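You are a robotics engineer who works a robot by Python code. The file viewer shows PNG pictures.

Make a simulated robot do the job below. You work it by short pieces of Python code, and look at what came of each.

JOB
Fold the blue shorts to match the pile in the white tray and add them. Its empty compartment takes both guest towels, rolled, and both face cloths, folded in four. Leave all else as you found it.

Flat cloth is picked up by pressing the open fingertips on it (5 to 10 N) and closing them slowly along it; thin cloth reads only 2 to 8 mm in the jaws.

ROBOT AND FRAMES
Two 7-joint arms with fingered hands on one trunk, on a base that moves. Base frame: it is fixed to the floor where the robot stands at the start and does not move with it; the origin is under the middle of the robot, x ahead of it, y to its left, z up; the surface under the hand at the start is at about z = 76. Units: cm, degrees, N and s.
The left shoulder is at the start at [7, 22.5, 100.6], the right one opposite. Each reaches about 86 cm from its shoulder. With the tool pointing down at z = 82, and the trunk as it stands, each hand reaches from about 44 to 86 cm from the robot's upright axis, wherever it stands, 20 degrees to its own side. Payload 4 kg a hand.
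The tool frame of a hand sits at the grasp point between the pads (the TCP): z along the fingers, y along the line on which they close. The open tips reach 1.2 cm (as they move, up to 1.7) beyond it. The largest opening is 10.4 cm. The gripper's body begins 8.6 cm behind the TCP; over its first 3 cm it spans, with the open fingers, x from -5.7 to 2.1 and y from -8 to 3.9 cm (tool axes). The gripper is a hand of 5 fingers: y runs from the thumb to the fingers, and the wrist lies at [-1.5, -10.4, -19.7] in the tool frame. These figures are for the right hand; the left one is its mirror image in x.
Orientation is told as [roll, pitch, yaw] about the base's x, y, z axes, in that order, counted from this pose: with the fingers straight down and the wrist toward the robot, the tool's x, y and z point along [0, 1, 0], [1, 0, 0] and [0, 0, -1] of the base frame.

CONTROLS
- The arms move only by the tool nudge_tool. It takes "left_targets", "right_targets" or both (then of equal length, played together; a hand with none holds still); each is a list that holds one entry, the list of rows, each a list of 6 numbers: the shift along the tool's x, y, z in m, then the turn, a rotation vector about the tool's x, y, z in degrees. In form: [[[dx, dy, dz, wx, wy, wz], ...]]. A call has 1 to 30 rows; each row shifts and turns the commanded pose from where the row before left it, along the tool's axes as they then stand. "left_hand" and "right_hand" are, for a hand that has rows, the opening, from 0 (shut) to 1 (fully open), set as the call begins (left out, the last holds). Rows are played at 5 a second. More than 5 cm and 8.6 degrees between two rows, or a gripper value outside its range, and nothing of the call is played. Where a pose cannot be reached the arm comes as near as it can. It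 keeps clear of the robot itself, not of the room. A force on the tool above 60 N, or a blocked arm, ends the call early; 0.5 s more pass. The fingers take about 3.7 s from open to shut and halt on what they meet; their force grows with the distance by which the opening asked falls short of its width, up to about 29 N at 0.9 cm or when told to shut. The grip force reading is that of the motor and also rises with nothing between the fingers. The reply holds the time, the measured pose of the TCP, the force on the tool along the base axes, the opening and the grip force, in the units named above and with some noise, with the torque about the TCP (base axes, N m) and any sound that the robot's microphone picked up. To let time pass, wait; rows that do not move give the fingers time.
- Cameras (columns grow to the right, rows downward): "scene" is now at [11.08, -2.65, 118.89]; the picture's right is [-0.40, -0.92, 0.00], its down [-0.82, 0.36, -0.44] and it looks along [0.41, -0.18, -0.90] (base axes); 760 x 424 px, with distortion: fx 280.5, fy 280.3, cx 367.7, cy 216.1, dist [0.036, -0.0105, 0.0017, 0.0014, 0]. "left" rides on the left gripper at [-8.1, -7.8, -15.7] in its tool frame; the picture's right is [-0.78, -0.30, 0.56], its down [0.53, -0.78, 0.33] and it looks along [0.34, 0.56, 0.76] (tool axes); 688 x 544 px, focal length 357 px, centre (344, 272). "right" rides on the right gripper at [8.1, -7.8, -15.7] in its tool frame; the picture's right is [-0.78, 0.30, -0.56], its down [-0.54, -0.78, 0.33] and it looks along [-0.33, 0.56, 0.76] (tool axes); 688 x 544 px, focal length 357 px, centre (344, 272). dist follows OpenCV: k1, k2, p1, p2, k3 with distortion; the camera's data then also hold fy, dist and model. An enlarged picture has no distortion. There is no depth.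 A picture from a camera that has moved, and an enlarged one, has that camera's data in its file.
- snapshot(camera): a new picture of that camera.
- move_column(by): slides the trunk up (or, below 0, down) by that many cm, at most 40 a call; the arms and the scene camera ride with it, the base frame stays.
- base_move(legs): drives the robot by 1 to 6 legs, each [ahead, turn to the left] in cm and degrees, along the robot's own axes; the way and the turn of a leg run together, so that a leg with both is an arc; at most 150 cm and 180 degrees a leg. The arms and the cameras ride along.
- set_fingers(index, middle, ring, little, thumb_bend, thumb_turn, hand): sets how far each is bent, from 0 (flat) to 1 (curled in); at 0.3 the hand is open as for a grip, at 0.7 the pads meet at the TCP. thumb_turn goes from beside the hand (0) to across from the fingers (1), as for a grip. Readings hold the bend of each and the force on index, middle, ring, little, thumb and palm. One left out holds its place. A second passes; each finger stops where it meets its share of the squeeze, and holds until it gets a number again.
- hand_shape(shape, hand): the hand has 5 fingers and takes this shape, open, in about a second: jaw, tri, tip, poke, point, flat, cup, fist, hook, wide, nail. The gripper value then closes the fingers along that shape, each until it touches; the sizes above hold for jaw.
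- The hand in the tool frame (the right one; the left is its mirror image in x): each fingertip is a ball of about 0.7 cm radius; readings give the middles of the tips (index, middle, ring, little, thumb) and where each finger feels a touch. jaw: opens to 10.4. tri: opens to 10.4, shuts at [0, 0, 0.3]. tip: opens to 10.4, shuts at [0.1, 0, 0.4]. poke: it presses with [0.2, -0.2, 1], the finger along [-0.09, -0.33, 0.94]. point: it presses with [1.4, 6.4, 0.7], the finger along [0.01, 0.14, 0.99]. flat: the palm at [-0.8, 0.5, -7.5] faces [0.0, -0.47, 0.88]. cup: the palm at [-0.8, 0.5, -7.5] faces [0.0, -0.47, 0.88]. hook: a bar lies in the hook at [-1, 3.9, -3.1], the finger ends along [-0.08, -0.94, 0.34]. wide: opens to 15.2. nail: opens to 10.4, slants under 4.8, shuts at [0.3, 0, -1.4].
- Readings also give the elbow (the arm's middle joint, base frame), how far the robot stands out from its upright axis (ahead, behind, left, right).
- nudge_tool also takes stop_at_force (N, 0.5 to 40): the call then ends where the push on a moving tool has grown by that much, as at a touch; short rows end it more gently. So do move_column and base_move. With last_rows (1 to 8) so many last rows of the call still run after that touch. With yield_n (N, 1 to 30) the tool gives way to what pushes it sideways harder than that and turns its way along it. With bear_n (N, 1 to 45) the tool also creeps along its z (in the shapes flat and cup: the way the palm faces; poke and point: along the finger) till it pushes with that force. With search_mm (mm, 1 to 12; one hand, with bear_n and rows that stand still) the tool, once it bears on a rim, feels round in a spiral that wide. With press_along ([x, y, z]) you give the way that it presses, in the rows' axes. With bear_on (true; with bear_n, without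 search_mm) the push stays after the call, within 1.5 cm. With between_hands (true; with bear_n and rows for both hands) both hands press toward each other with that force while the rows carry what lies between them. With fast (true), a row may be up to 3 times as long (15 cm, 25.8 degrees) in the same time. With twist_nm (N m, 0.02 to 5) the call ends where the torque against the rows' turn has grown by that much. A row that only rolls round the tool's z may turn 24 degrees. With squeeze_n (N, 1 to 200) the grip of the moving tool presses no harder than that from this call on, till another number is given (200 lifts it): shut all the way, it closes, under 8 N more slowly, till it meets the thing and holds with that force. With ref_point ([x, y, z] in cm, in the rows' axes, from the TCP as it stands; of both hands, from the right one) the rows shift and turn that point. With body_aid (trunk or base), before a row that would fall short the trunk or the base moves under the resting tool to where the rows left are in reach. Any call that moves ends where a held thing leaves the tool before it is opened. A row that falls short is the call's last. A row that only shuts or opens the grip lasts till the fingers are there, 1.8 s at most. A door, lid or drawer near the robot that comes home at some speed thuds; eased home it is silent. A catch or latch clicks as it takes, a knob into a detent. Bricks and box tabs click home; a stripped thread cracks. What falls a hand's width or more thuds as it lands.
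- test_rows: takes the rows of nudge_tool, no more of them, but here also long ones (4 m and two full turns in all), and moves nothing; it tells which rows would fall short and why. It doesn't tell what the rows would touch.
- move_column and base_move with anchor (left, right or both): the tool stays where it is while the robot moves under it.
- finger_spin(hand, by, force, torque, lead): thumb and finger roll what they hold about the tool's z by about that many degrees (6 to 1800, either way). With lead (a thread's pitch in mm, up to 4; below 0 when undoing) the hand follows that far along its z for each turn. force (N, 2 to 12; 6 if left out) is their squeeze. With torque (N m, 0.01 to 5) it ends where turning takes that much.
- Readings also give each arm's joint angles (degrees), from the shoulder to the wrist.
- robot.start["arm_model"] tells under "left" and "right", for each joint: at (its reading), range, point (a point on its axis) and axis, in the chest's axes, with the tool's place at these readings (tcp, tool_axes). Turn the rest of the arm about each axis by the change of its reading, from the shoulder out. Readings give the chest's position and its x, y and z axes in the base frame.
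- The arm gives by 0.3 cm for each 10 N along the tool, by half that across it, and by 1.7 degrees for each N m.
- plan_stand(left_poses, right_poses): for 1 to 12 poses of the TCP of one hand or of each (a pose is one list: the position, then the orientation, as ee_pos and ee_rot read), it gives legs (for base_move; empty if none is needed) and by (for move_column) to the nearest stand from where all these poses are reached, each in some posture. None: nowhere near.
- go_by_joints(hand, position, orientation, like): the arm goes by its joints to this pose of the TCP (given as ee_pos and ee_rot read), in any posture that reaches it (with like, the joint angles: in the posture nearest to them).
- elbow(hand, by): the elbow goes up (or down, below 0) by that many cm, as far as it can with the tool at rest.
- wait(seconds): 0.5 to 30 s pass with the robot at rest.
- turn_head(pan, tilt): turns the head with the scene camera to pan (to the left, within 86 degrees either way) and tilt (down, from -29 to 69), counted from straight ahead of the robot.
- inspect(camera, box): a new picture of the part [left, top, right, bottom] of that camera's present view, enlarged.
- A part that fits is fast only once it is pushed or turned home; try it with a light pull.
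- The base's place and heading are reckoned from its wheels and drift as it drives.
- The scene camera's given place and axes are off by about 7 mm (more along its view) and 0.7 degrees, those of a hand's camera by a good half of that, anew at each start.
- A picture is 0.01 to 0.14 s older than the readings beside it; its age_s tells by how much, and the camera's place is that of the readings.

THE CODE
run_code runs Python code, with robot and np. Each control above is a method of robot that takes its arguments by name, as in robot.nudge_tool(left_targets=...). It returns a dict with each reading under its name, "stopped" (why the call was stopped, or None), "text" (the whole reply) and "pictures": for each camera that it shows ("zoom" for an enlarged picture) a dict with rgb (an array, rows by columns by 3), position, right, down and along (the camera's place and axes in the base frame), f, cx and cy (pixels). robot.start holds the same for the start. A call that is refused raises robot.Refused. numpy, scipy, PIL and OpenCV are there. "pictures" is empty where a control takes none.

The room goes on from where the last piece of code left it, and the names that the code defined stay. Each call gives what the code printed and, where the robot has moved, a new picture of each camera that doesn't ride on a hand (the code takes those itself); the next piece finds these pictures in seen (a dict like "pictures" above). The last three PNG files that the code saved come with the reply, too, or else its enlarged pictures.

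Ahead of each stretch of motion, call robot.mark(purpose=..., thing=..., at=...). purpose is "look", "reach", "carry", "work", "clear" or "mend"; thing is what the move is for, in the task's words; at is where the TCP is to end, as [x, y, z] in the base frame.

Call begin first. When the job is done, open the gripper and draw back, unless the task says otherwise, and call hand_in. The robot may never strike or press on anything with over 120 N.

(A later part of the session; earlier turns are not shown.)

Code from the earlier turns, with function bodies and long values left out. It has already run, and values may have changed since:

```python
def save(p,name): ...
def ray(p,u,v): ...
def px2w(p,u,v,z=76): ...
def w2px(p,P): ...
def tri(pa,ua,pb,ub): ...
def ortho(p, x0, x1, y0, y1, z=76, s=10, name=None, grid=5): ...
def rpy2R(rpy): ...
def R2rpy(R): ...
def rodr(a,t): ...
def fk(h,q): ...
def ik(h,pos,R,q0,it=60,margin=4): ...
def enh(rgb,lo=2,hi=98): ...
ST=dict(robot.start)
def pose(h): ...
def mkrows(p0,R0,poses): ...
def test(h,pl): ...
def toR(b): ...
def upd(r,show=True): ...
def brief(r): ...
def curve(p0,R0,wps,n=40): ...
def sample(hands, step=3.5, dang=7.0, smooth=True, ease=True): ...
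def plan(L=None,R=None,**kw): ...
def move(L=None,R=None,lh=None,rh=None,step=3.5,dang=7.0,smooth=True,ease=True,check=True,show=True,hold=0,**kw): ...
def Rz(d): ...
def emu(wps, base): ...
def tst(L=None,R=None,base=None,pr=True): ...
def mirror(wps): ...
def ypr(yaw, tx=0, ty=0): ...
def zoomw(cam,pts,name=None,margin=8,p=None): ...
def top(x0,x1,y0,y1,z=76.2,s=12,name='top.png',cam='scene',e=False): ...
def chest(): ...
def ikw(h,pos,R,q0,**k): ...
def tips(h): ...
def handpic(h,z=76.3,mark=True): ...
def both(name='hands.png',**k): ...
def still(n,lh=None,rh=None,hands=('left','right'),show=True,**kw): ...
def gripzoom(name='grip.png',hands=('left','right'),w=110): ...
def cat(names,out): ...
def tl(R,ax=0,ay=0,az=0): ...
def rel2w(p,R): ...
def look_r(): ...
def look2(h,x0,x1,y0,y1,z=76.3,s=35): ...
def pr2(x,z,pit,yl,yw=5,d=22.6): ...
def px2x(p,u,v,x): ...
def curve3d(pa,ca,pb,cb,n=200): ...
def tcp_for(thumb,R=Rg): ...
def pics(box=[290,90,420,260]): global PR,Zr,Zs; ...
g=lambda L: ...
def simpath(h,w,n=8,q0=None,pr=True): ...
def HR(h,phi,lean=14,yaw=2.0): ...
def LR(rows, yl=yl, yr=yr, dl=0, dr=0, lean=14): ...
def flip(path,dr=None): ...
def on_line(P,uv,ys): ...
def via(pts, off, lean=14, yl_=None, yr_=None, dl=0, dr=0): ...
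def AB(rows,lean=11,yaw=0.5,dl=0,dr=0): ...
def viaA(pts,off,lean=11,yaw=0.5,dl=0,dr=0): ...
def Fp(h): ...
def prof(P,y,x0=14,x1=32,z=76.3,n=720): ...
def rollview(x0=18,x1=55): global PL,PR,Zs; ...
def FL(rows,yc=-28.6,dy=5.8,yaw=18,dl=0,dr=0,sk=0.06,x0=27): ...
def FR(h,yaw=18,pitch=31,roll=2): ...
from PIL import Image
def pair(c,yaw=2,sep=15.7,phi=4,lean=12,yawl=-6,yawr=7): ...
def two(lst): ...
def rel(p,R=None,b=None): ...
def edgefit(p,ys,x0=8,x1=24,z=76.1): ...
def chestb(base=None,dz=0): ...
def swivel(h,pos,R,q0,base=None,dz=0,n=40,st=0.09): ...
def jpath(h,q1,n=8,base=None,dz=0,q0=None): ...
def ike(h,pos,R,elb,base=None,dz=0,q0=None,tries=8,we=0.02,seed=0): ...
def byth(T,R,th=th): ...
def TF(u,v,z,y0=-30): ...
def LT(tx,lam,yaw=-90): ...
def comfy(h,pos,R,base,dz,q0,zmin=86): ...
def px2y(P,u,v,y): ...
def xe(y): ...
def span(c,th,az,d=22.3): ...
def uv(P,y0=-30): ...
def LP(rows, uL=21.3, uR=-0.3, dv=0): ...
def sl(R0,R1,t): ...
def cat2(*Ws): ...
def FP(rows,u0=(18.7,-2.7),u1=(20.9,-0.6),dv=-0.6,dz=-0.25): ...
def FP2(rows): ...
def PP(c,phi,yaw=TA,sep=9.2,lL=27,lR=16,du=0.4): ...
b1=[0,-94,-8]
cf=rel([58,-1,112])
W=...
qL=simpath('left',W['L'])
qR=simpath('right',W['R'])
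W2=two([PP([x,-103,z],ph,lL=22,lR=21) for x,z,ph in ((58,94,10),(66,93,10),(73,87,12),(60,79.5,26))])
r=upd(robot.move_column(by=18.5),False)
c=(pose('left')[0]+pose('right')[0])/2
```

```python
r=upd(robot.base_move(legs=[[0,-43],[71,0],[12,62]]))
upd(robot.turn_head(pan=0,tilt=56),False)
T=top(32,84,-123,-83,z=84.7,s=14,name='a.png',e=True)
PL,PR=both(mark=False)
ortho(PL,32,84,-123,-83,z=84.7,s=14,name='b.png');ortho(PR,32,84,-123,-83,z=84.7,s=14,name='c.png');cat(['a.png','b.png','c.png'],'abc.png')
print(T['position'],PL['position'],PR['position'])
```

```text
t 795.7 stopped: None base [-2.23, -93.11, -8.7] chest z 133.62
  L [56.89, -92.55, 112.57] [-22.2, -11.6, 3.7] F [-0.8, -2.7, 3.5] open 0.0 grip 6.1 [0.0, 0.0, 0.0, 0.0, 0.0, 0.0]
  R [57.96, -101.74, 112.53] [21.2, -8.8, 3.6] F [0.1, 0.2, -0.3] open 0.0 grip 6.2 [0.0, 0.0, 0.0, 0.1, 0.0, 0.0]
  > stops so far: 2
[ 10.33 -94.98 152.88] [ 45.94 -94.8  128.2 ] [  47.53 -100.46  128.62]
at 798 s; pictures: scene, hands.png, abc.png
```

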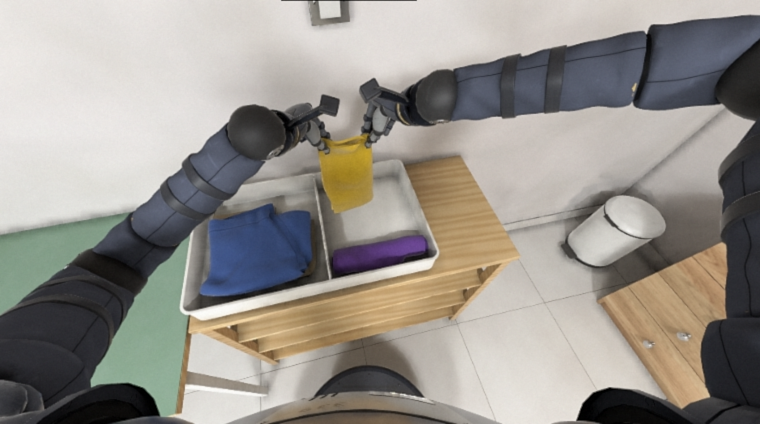

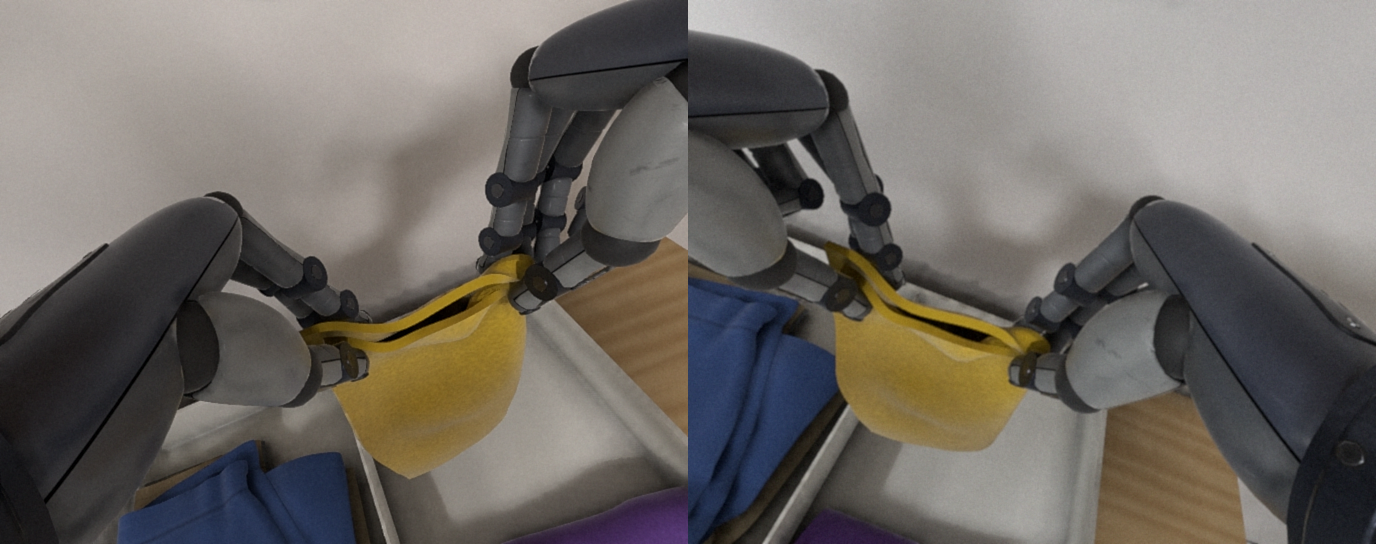

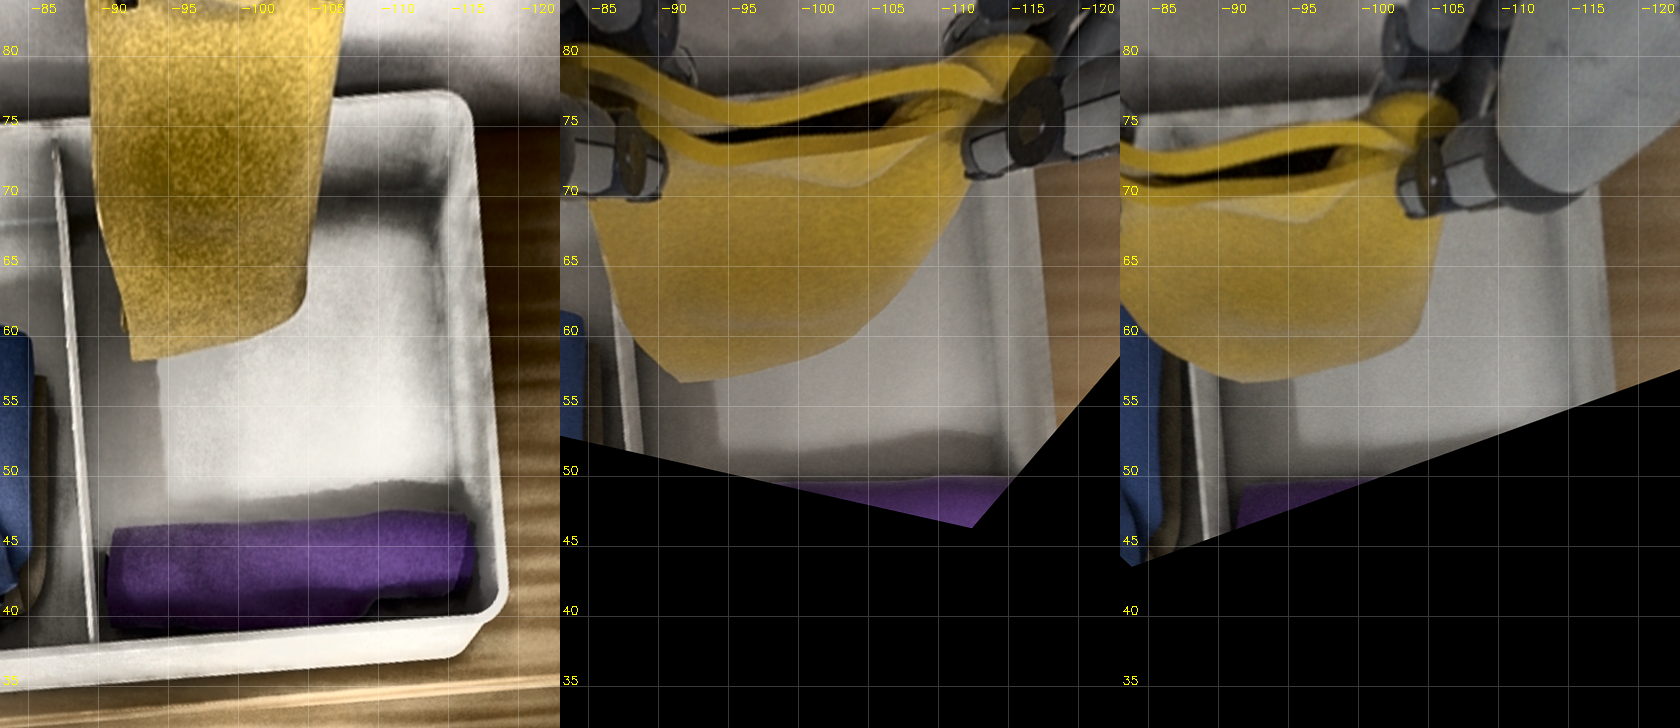

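```python
TO=np.array([39.3,-104.0,0]);TB=4.2
def TR(a,b,z): return TO+Rz(TB)@[a,b,0]+[0,0,z]
def ab(P): return (Rz(-TB)@(np.array(P,float)-TO)).round(1)
def TP(rows,b=0,sep=9.35,lL=22,lR=21): return two([PP(TR(a,b,z),ph,yaw=TB,sep=sep,lL=lL,lR=lR) for a,z,ph in rows])
robot.mark(purpose='work',thing='yellow face cloth: second fold, in the compartment',at=list(TR(21.8,0,79.6)))
r=move(**TP([(22,111.5,10)]),step=2,show=False)
upd(robot.move_column(by=-10),False)
W=TP([(23,99,10),(26.5,95,10),(30.5,90.8,13),(34,87,17)])
simpath('right',W['R']);simpath('left',W['L'])
r=move(**W,step=1.4)
T=top(45,80,-118,-88,z=77,s=18,name='top.png',e=True)
PL,PR=both(mark=False)
```

```text
[ 102.9   25.8 -126.    85.1   62.1  -18.1   81.1] 0.0 elbow [  28.9 -133.6  129.4]
[  98.7   18.3 -131.    72.2   71.6  -10.7   74.3] 0.02 elbow [  31.3 -130.   127.2]
[  93.9    7.6 -143.    55.9   62.     1.5   92.6] 0.05 elbow [  33.4 -124.5  124.3]
[  82.2    1.2 -143.    34.4   42.7    8.4  110.4] 0.02 elbow [  33.5 -120.8  117.6]
[ 46.4  21.9 -48.5 100.3  14.7 -74.4  70.5] 0.0 elbow [ 33.1 -64.7 103.1]
[ 46.   20.6 -49.3  90.   14.  -64.9  68.8] 0.01 elbow [ 33.  -65.4 102.8]
[ 45.7  18.1 -50.3  77.6  10.2 -52.6  68.2] 0.02 elbow [ 32.9 -66.8 102.4]
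[ 45.9  14.3 -50.7  64.2   4.1 -40.   69.6] 0.02 elbow [ 33.1 -69.  102.1]
t 805.7 stopped: None base [-2.24, -93.11, -8.7] chest z 123.65
  L [72.63, -96.77, 86.97] [-21.9, -18.5, 4.0] F [-1.0, -2.6, 3.9] open 0.0 grip 6.7 [0.0, 0.1, 0.1, 0.0, 0.0, 0.1]
  R [73.64, -106.18, 86.8] [20.6, -15.3, 4.1] F [0.2, 1.3, 0.3] open 0.0 grip 6.4 [0.0, 0.1, 0.0, 0.0, 0.1, 0.0]
  > left joints allow a turn about the tool's z of: [40.0, -80.0]
  > right joints allow a turn about the tool's z of: [0.0, 0.0]
  > stops so far: 2
at 806 s; pictures: scene, top.png, hands.png
```

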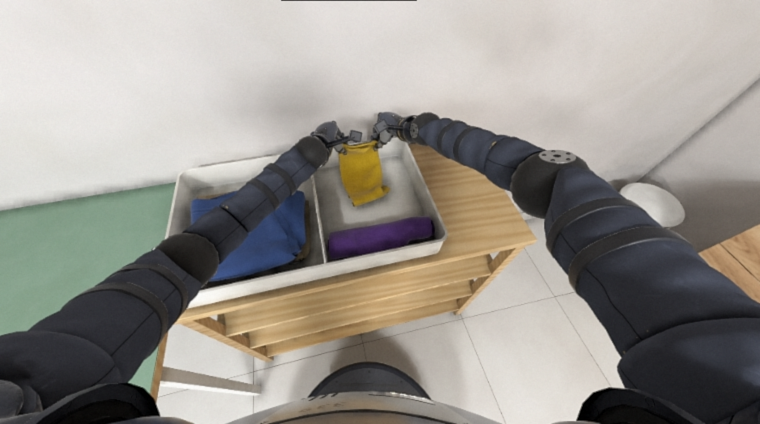

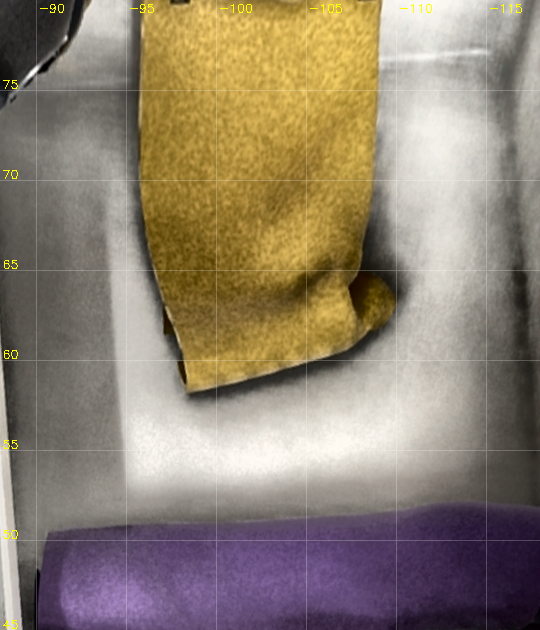

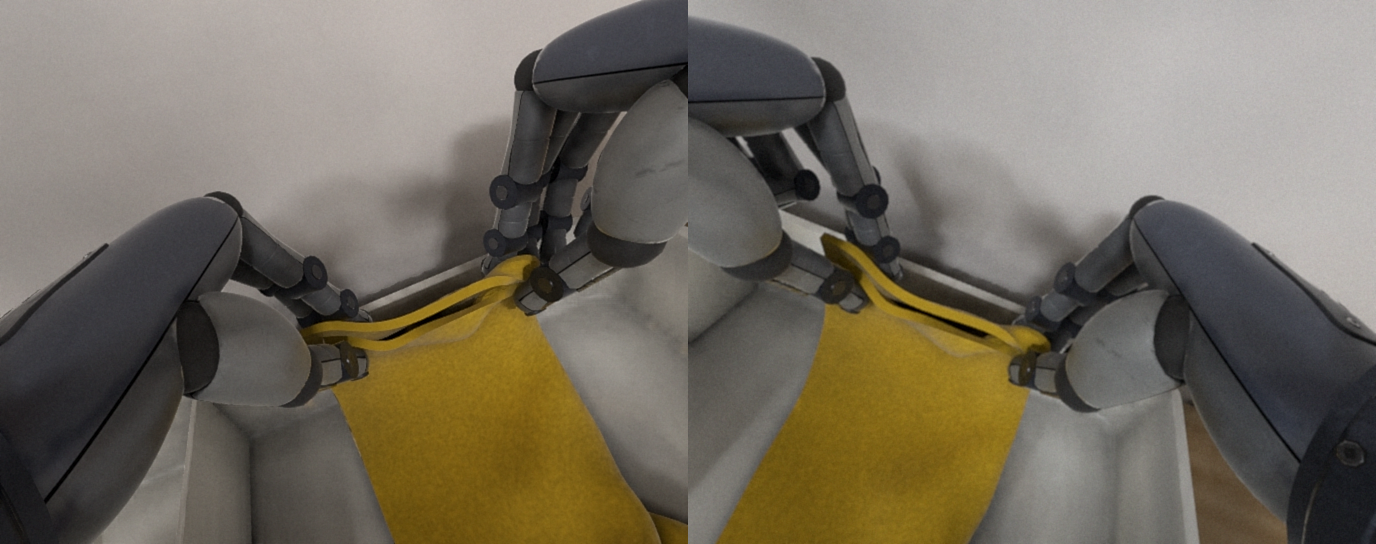

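```python
ZS=zoomw('scene',[[56,-93,77],[56,-113,77],[72,-93,80],[72,-113,80]],margin=2);Image.fromarray(enh(ZS['rgb'])).save('z.png')
print(ST['right_joint angles'],ST['right_elbow'])
```

```text
[71.1, 7.9, -98.1, 35.1, 101.3, -13.2, 8.8] [31.7, -123.7, 112.7]
at 806 s; pictures: z.png
```

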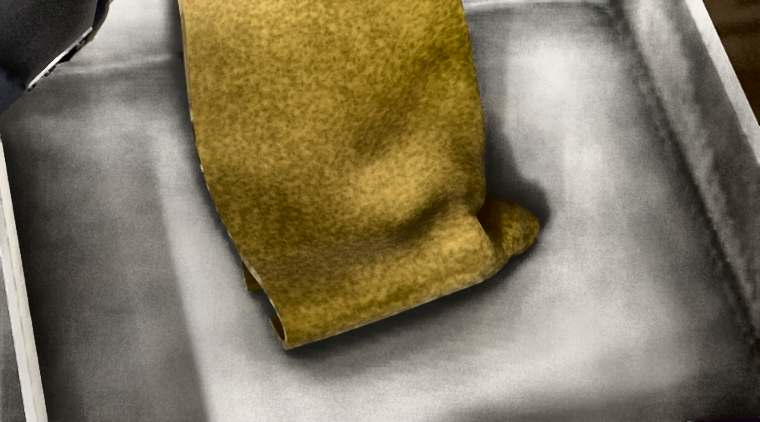

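```python
robot.mark(purpose='mend',thing='yellow face cloth: land its end flat',at=list(TR(18.5,0,87.5)))
W=TP([(32,95,13),(31,103,10)])
r=move(**W,step=2.0,hold=3,show=False);print(r['stopped'],r['right_joint angles'])
ZS=zoomw('scene',[[60,-93,77],[60,-113,77],[76,-93,100],[76,-113,100]],margin=2);Image.fromarray(enh(ZS['rgb'])).save('z.png')
PL,PR=both(mark=False)
```

```text
None [95.4, 18.5, -110.3, 60.8, 96.1, -27.0, 37.3]
at 810 s; pictures: scene, z.png, hands.png
```

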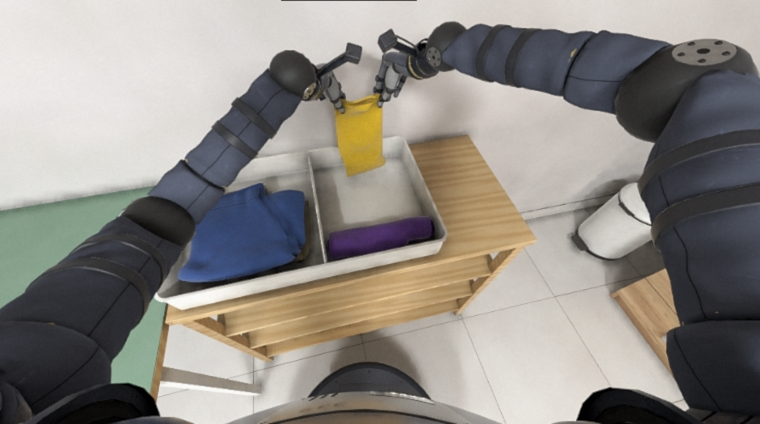

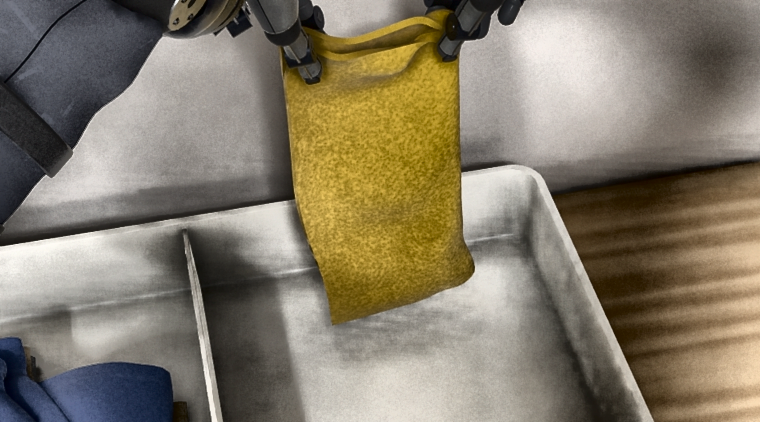

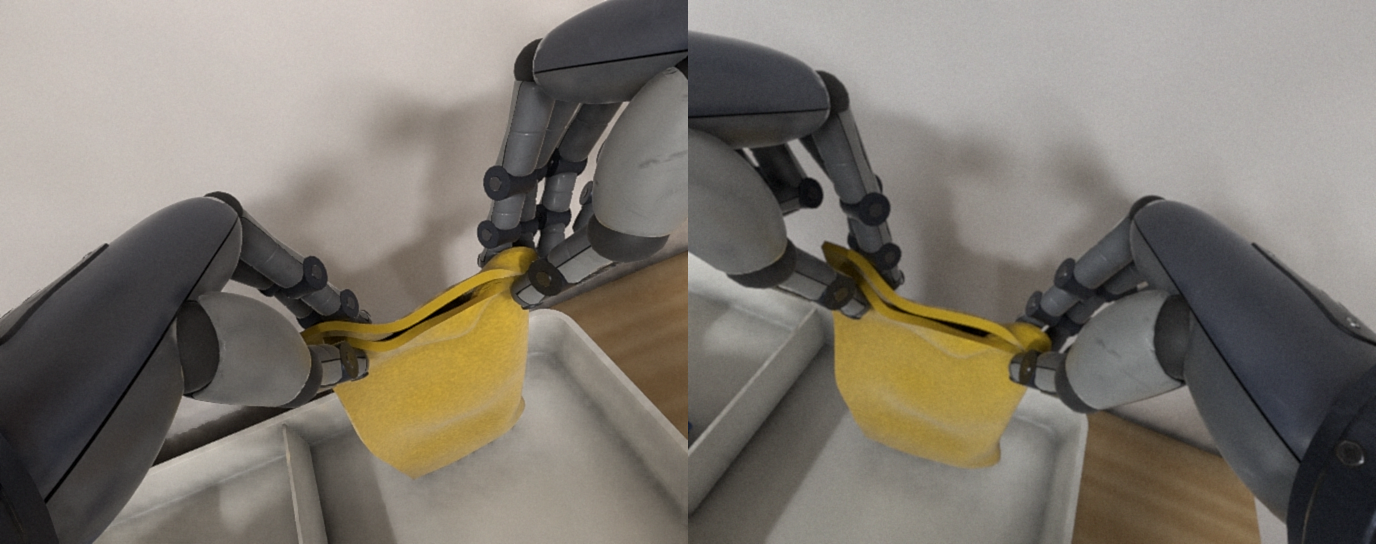

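```python
P_,e=tri(ZS,(332,324),PL,(415,477));print(ab(P_),e)
P_,e=tri(ZS,(473,270),PL,(523,408));print(ab(P_),e)
print(curve3d(ZS,[(330,310),(320,272),(305,230),(295,180),(290,120)],PL,[(415,477),(385,462),(358,438),(345,415),(335,392)]).round(1))
Z2=robot.inspect(camera='scene',box=[325,135,400,185])['pictures']['zoom'];Image.fromarray(enh(Z2['rgb'])).save('z.png')
Z3=robot.inspect(camera='left',box=[320,370,550,500])['pictures']['zoom'];Image.fromarray(enh(Z3['rgb'])).save('l.png')
```

```text
[29.8  4.5 77.3] 0.9482874458398972
[32.1 -8.4 78.2] 0.8066391565850013
[[ 68.2 -97.3  79.6   0.7]
 [ 67.1 -97.1  85.    0. ]
 [ 66.9 -96.3  89.7   0. ]
 [ 66.5 -96.   94.8   0. ]
 [ 65.8 -96.1 100.3   0. ]]
at 812 s; pictures: z.png, l.png
```

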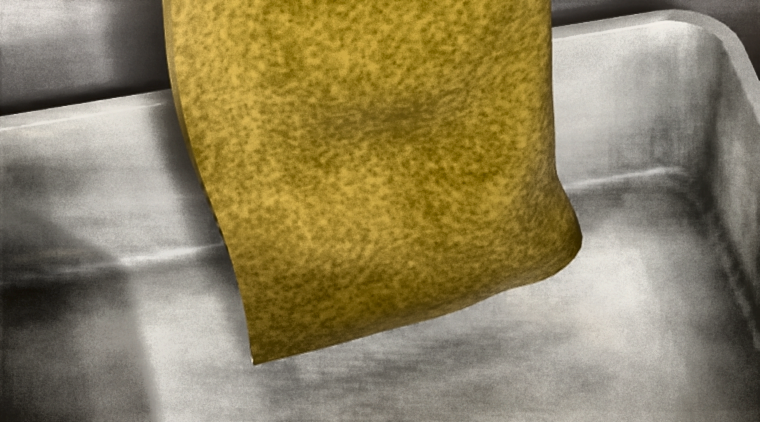

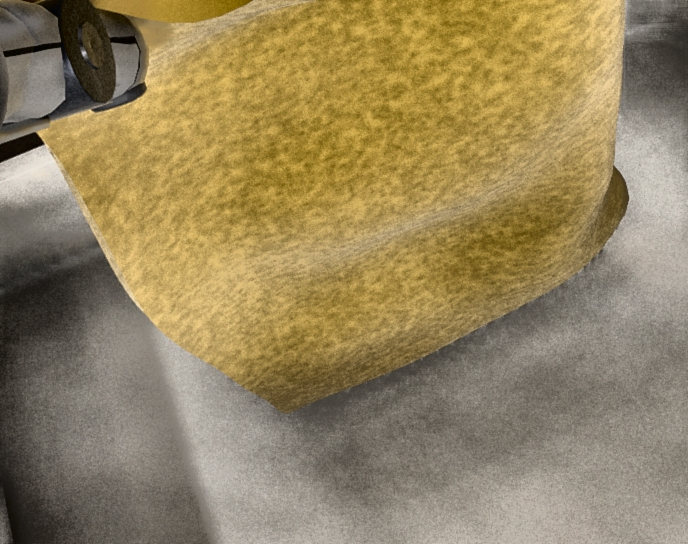

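```python
W=TP([(34,102.6,12),(33.3,100,12),(29.5,97,12),(24.5,92.5,12),(19,87.3,10)])
r=move(**W,step=1.3,show=False);print(r['stopped'],r['right_joint angles'])
T=top(45,80,-118,-88,z=77,s=18,name='top.png',e=True)
PL,PR=both(mark=False)
```

```text
None [77.0, 32.5, -107.3, 86.4, 34.9, -24.9, 85.3]
at 817 s; pictures: scene, top.png, hands.png
```

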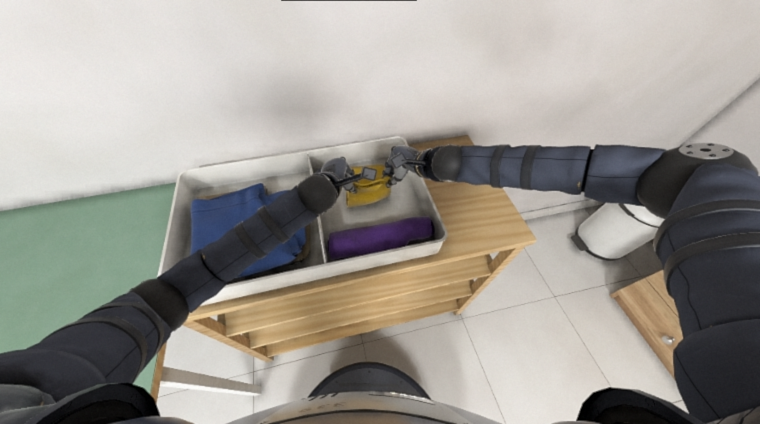

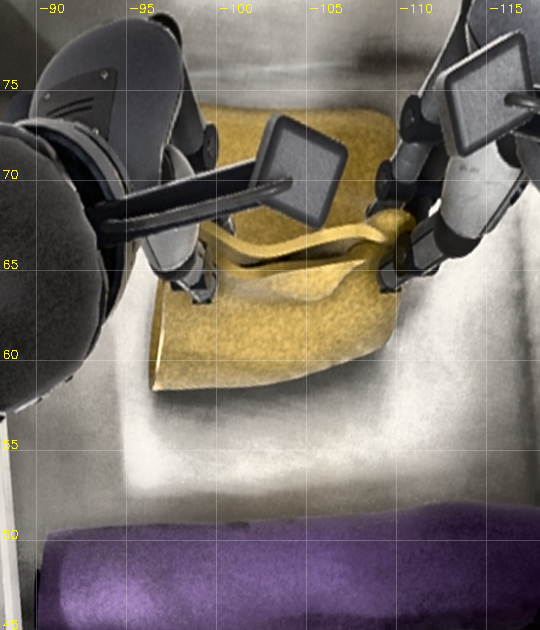

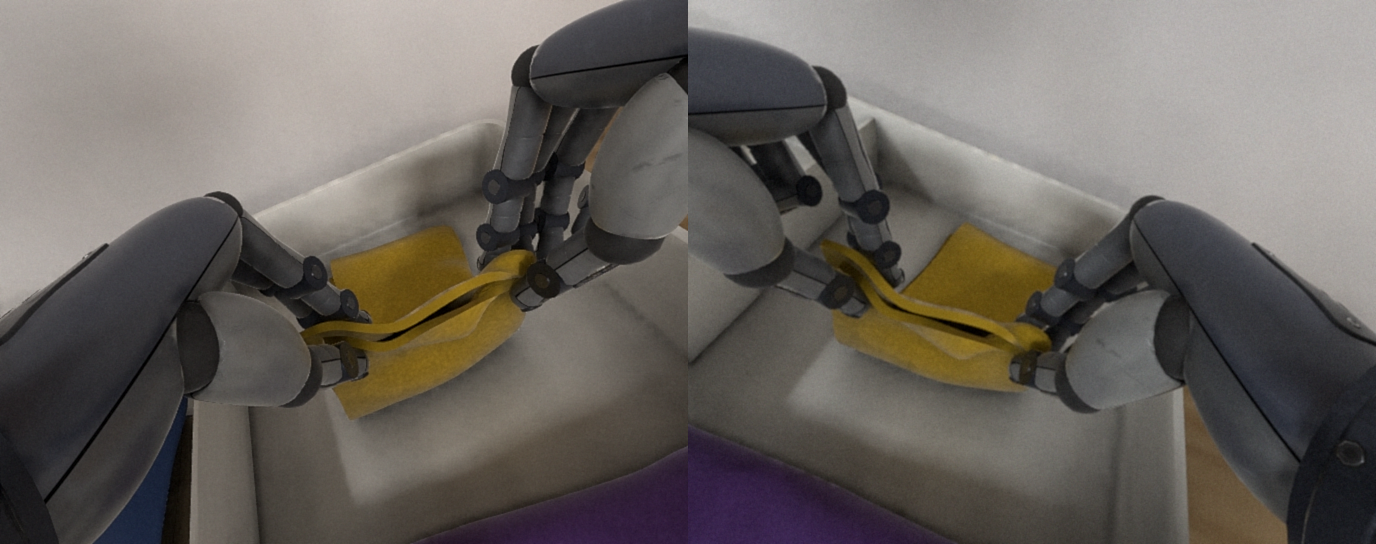

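```python
print('tail L',ab(px2w(PR,965-688,225,77.2)),'tail R',ab(px2w(PL,452,227,77.6)),ab(px2w(PL,332,264,77.2)),ab(px2w(PR,1058-688,270,77.2)),'left edge',ab(px2w(PR,905-688,287,77.2)))
print('far wall',ab(px2w(PL,380,165,84.7)),ab(px2w(PR,1000-688,155,84.7)))
```

```text
tail L [35.1  4.  77.2] tail R [33.6 -7.9 77.6] [35.6  4.8 77.2] [34.2 -6.6 77.2] left edge [25.5  5.6 77.2]
far wall [37.9 -3.2 84.7] [37.9  2.8 84.7]
at 817 s; pictures: none, as the robot has not moved
```

```python
robot.mark(purpose='work',thing='yellow face cloth: second fold, in the compartment',at=list(TR(32.8,-1.4,79.6)))
def TP2(rows): return two([PP(TR(a,b,z),ph,yaw=TB+dy,sep=9.35,lL=lL,lR=43-lL) for a,b,z,ph,dy,lL in rows])
W=TP2([(22.6,-0.2,88.2,9,-1,22.5),(27,-0.6,87.2,7,-3,23.5),(30.3,-1.0,84.6,5,-5,24.5),(32.2,-1.3,81.7,4,-6,25),(32.8,-1.4,79.9,4,-6.5,25)])
simpath('right',W['R']);tst(**W)
r=move(**W,step=1.3,stop_at_force=7);print(r['right_joint angles'])
T=top(45,80,-118,-88,z=78,s=18,name='top.png',e=True)
PL,PR=both(mark=False)
```

```text
[  81.8   26.8 -112.3   77.8   45.8  -21.4   80.6] 0.03 elbow [  28.9 -134.   118.7]
[  84.9   17.2 -121.2   62.8   67.4  -15.8   68.9] 0.02 elbow [  31.6 -129.2  119.9]
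[  78.8    9.8 -117.6   44.8   92.4  -18.    41.5] 0.02 elbow [  32.4 -125.   116.5]
[  69.9    1.  -104.2   22.5  104.7  -23.4   14.6] 0.02 elbow [  32.1 -119.7  112. ]
[ 66.1  -6.1 -96.    7.2 111.  -24.6  -1.8] 0.51 elbow [  31.6 -115.5  110.4]
right hand would fall short: row 5 (row 5: the arm is stretched; short by 0.8 cm and 0.0 degrees; the last pose is in reach with the trunk moved by -5.0 cm; with body_aid the robot looks for a place from which the rows are in reach)
NOT MOVED: right hand would fall short: row 15, 16 (row 15: the arm is stretched; short by 0.3 cm and 0.0 degrees; the last pose is in reach with the trunk moved by -5.0 cm; with body_aid the robot looks for a place from which the rows are in reach)
left fingertips at the last pose, as now bent (base frame): [[72.3, -99.3, 79.9], [72.6, -97.8, 79.0], [71.3, -93.1, 84.7], [71.4, -91.8, 84.6], [70.8, -98.3, 79.2]]
right fingertips at the last pose, as now bent (base frame): [[72.4, -106.9, 79.7], [72.1, -108.5, 79.2], [72.1, -110.1, 79.0], [72.2, -112.1, 79.7], [70.4, -107.5, 79.4]]
Traceback (most recent call last):
  File "code271", line 6, in <module>
    r=move(**W,step=1.3,stop_at_force=7);print(r['right_joint angles'])
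  File "code11", line 50, in move
    print('NOT MOVED:',t['text'][:900]);raise RuntimeError('reach')
                                        ^^^^^^^^^^^^^^^^^^^^^^^^^^^
RuntimeError: reach
at 817 s; pictures: scene
```

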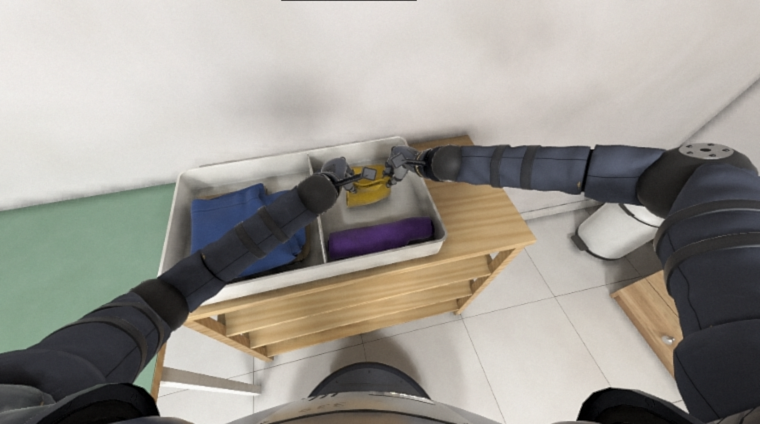

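```python
r=upd(robot.move_column(by=-9,anchor='both'),False);print(r['stopped'],r['left_elbow'],r['right_elbow'],r['left_joint angles'],r['right_joint angles'])
simpath('right',W['R'])
r=move(**W,step=1.3,stop_at_force=7);print(r['right_joint angles'])
T=top(45,80,-118,-88,z=78,s=18,name='top.png',e=True)
PL,PR=both(mark=False)
```

```text
None [30.7, -63.9, 91.9] [26.5, -137.8, 114.3] [40.1, 22.6, -49.8, 106.8, 9.2, -75.8, 73.3] [90.5, 35.0, -110.7, 94.3, 48.3, -29.0, 81.2]
[  93.4   29.7 -113.4   85.4   59.1  -26.5   74.4] 0.02 elbow [  28.4 -135.4  115.8]
[  92.8   22.1 -115.4   71.5   74.4  -25.1   62.2] 0.01 elbow [  30.6 -131.7  115.5]
[  88.    15.6 -113.4   57.2   85.3  -26.4   49.5] 0.0 elbow [  32.2 -128.3  112.9]
[  82.6   10.5 -110.1   44.9   91.7  -27.2   38.9] 0.03 elbow [  32.8 -125.4  109.9]
[  79.6    8.  -108.4   39.1   93.9  -26.8   34.1] 0.01 elbow [  32.9 -124.   108.3]
t 826.5 stopped: None base [-2.24, -93.11, -8.7] chest z 114.83
  L [72.13, -98.29, 79.95] [-25.1, -5.6, -1.8] F [-0.6, -3.3, 6.8] open 0.0 grip 5.8 [0.1, 0.0, 0.1, 0.0, 0.0, 0.0]
  R [72.05, -107.59, 79.83] [18.2, -2.7, -1.9] F [0.5, 0.3, 1.7] open 0.0 grip 6.4 [0.0, 0.0, 0.0, 0.0, 0.0, 0.0]
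  > left joints allow a turn about the tool's z of: [20.0, -70.0]
  > right joints allow a turn about the tool's z of: [40.0, 0.0]
  > stops so far: 2
[79.1, 8.2, -107.3, 39.1, 93.5, -26.8, 33.1]
at 826 s; pictures: scene, top.png, hands.png
```

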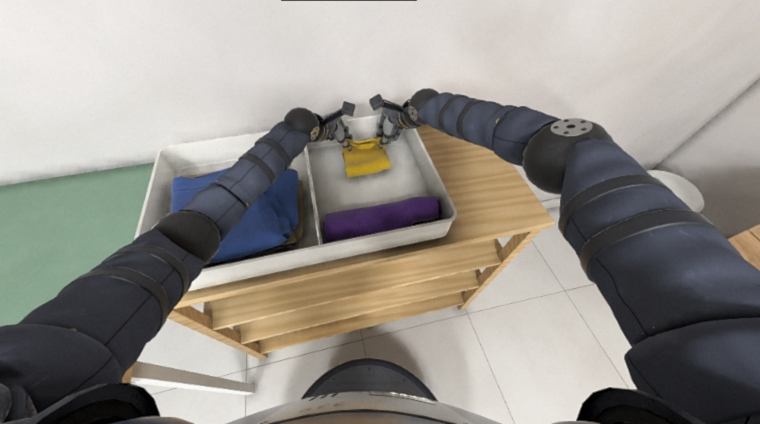

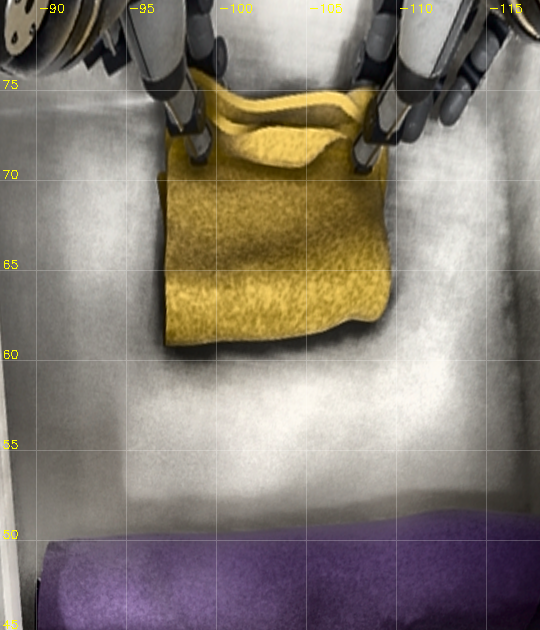

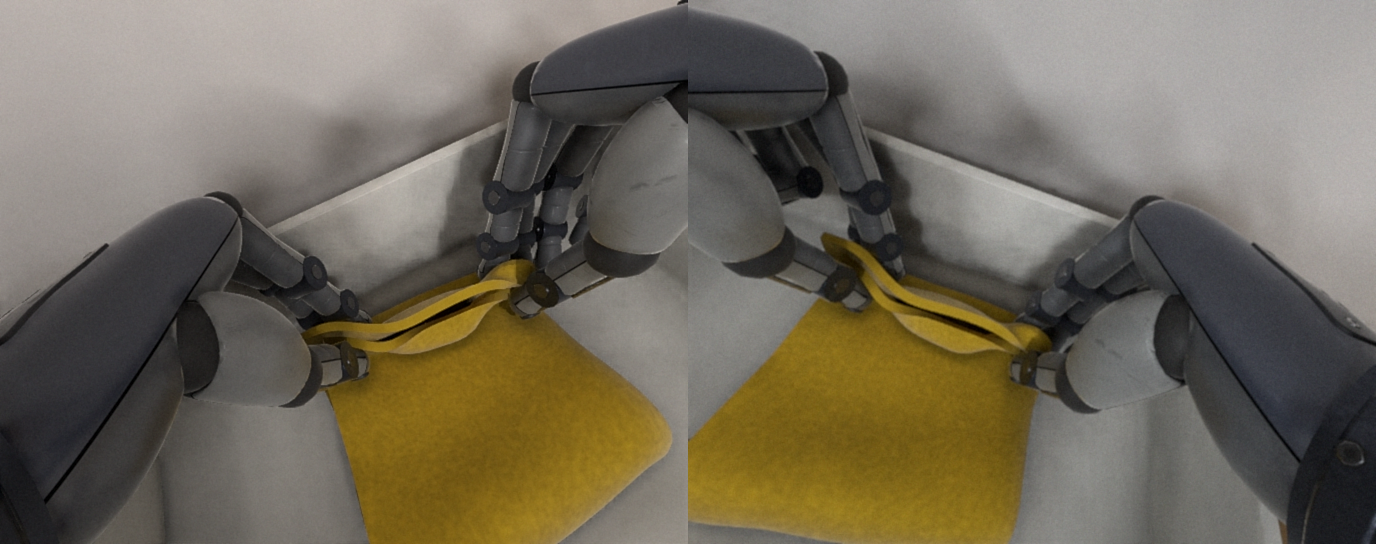

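```python
robot.mark(purpose='clear',thing='yellow face cloth (folded in four)',at=list(TR(28,-1,92)))
r=still(3,lh=0.17,rh=0.17,squeeze_n=200,show=False);print(r['stopped'],r['left_ft_force'],r['right_ft_force'])
W=TP2([(32.9,-1.3,82,6,-6,25),(33,-1.0,85,10,-4,24),(29,0,91,14,0,22)])
r=move(**W,step=1.5,lh=0.2,rh=0.2)
T=top(45,80,-118,-88,z=78,s=18,name='top.png',e=True)
PL,PR=both(mark=False)
```

```text
None [-1.3, -1.5, 4.4] [0.4, -0.2, 0.9]
t 831.1 stopped: None base [-2.24, -93.11, -8.7] chest z 114.66
  L [67.69, -97.18, 90.98] [-22.1, -15.6, 3.9] F [-1.8, -1.5, 4.0] open 2.18 grip 0.2 [0.0, 0.1, 0.0, 0.0, 0.0, 0.0]
  R [68.82, -106.5, 91.07] [21.3, -12.4, 3.8] F [0.8, -1.0, 0.3] open 2.03 grip 0.1 [0.0, 0.0, 0.1, 0.0, 0.0, 0.1]
  > left joints allow a turn about the tool's z of: [50.0, -120.0]
  > right joints allow a turn about the tool's z of: [100.0, 0.0]
  > stops so far: 2
at 831 s; pictures: scene, top.png, hands.png
```

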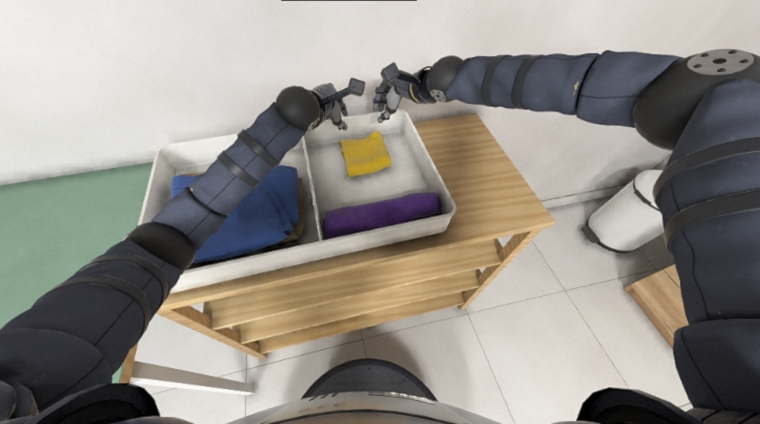

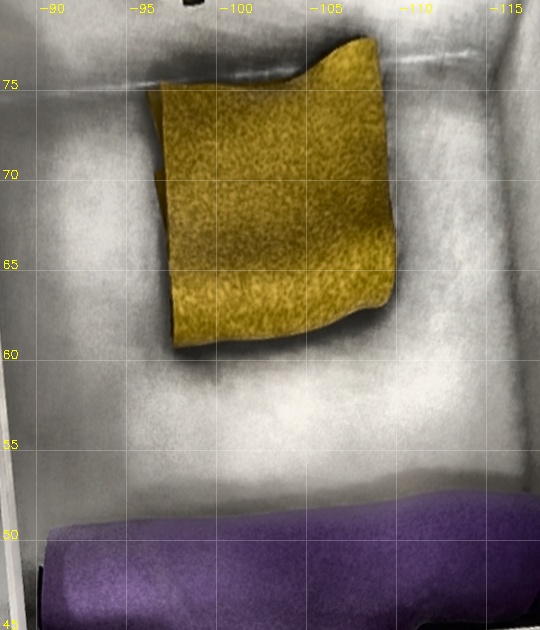

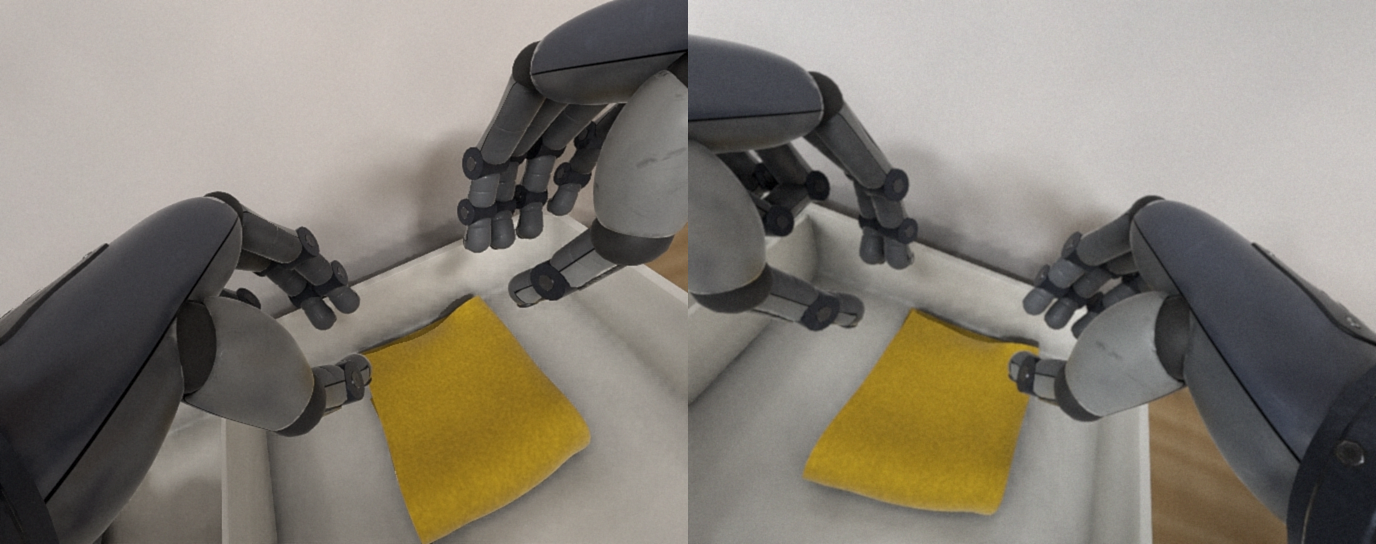

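```python
ZS=zoomw('scene',[[58,-94,77],[58,-102,77],[77,-94,79],[77,-102,79]],margin=1);Image.fromarray(enh(ZS['rgb'])).save('z.png')
Z3=robot.inspect(camera='left',box=[340,340,480,544])['pictures']['zoom'];Image.fromarray(enh(Z3['rgb'])).save('l.png')
```

```text
at 831 s; pictures: z.png, l.png
```

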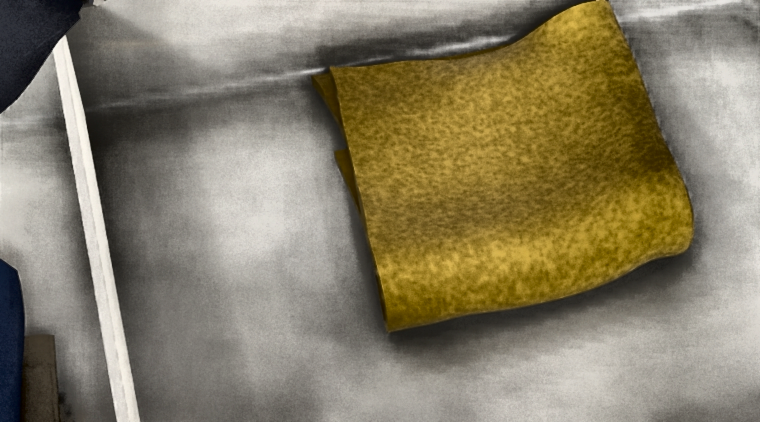

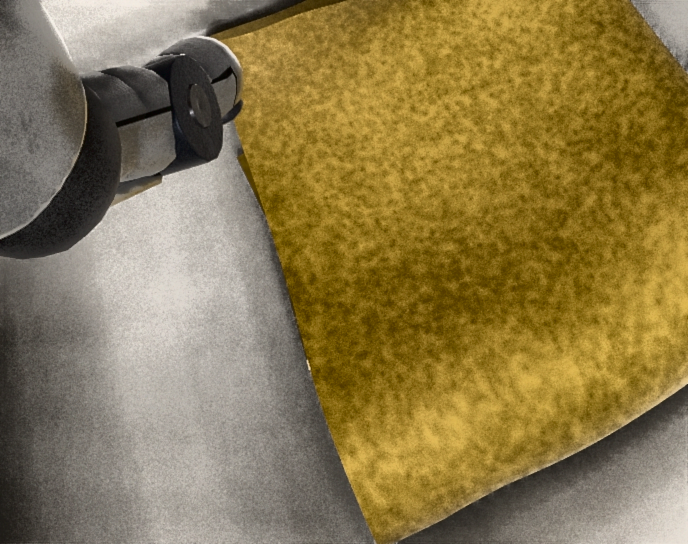

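```python
robot.mark(purpose='work',thing='yellow face cloth: even the top half',at=list(TR(28.3,-3,79.3)))
RD=HR('right',10,10,TB-2)
wL=[(TR(22,12,95),HR('left',18,18,TB)),rel([51,18,96],HR('left',22,14,8))]
wR=[(TR(30.3,-3.2,84),RD),(TR(30.5,-3,80.6),RD)]
r=move(L=wL,R=wR,rh=0.1,step=2.0,show=False);print(r['stopped'],r['right_ft_force'],r['left_joint angles'])
r=move(R=[(TR(30.5,-3,79.25),RD)],step=0.45,ease=False,hold=1,show=False);print(r['right_ee_pos'],r['right_ft_force'])
r=move(R=[(TR(28.5,-3,79.2),RD)],step=0.5,ease=False,hold=1,show=False);print(r['right_ee_pos'],r['right_ft_force'])
T=top(45,80,-118,-88,z=78,s=18,name='top.png',e=True)
PR,im=handpic('right',mark=False);Image.fromarray((255*(im/255.)**0.8).astype(np.uint8)).save('r.png')
```

```text
None [0.6, -0.8, 0.7] [33.9, 50.7, -38.2, 137.6, 18.1, -80.6, 69.5]
[69.94, -104.8, 79.29] [-0.6, -0.6, 3.0]
[67.93, -104.96, 79.2] [2.1, -0.7, 1.5]
at 837 s; pictures: scene, top.png, r.png
```

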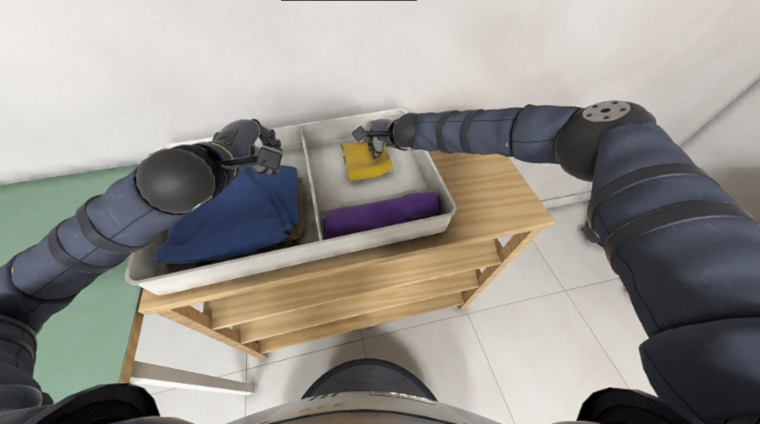

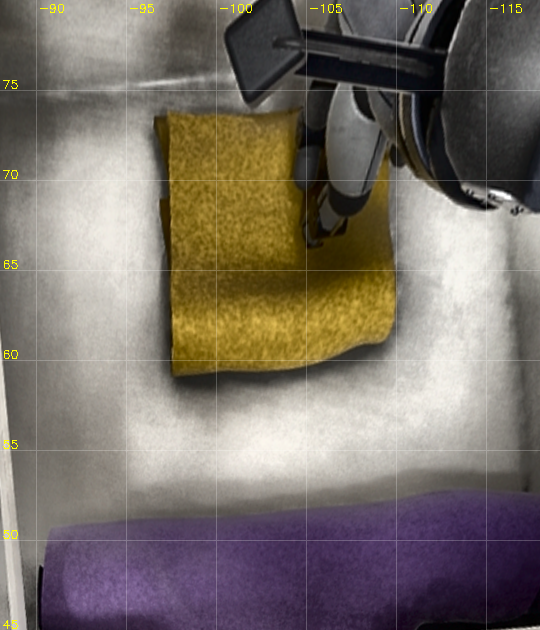

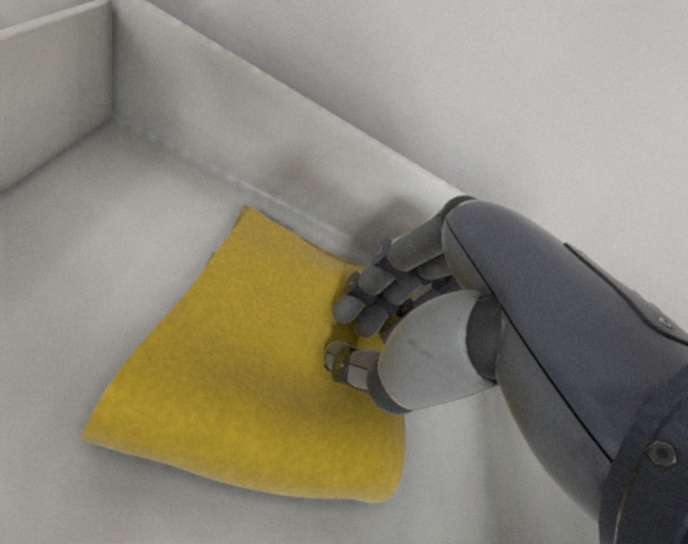

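```python
robot.mark(purpose='work',thing='yellow face cloth: slide it to the right wall',at=list(TR(29,-4.7,79.2)))
r=move(R=[(TR(28.5,-2.6,80.5),RD),(TR(28.3,0.8,80.5),RD),(TR(28.3,1.2,79.2),RD)],step=0.9,hold=1,show=False);print(r['right_ee_pos'],r['right_ft_force'])
r=move(R=[(TR(28.9,-4.6,79.15),HR('right',10,10,TB+1))],step=0.7,ease=False,hold=1,show=False);print(r['right_ee_pos'],r['right_ft_force'])
T=top(45,80,-120,-88,z=78,s=18,name='top.png',e=True)
PR,im=handpic('right',mark=False);Image.fromarray((255*(im/255.)**0.8).astype(np.uint8)).save('r.png')
```

```text
[67.44, -100.72, 79.21] [-0.4, -1.6, 1.5]
[68.42, -106.5, 79.19] [-0.7, 0.7, 1.3]
at 841 s; pictures: scene, top.png, r.png
```

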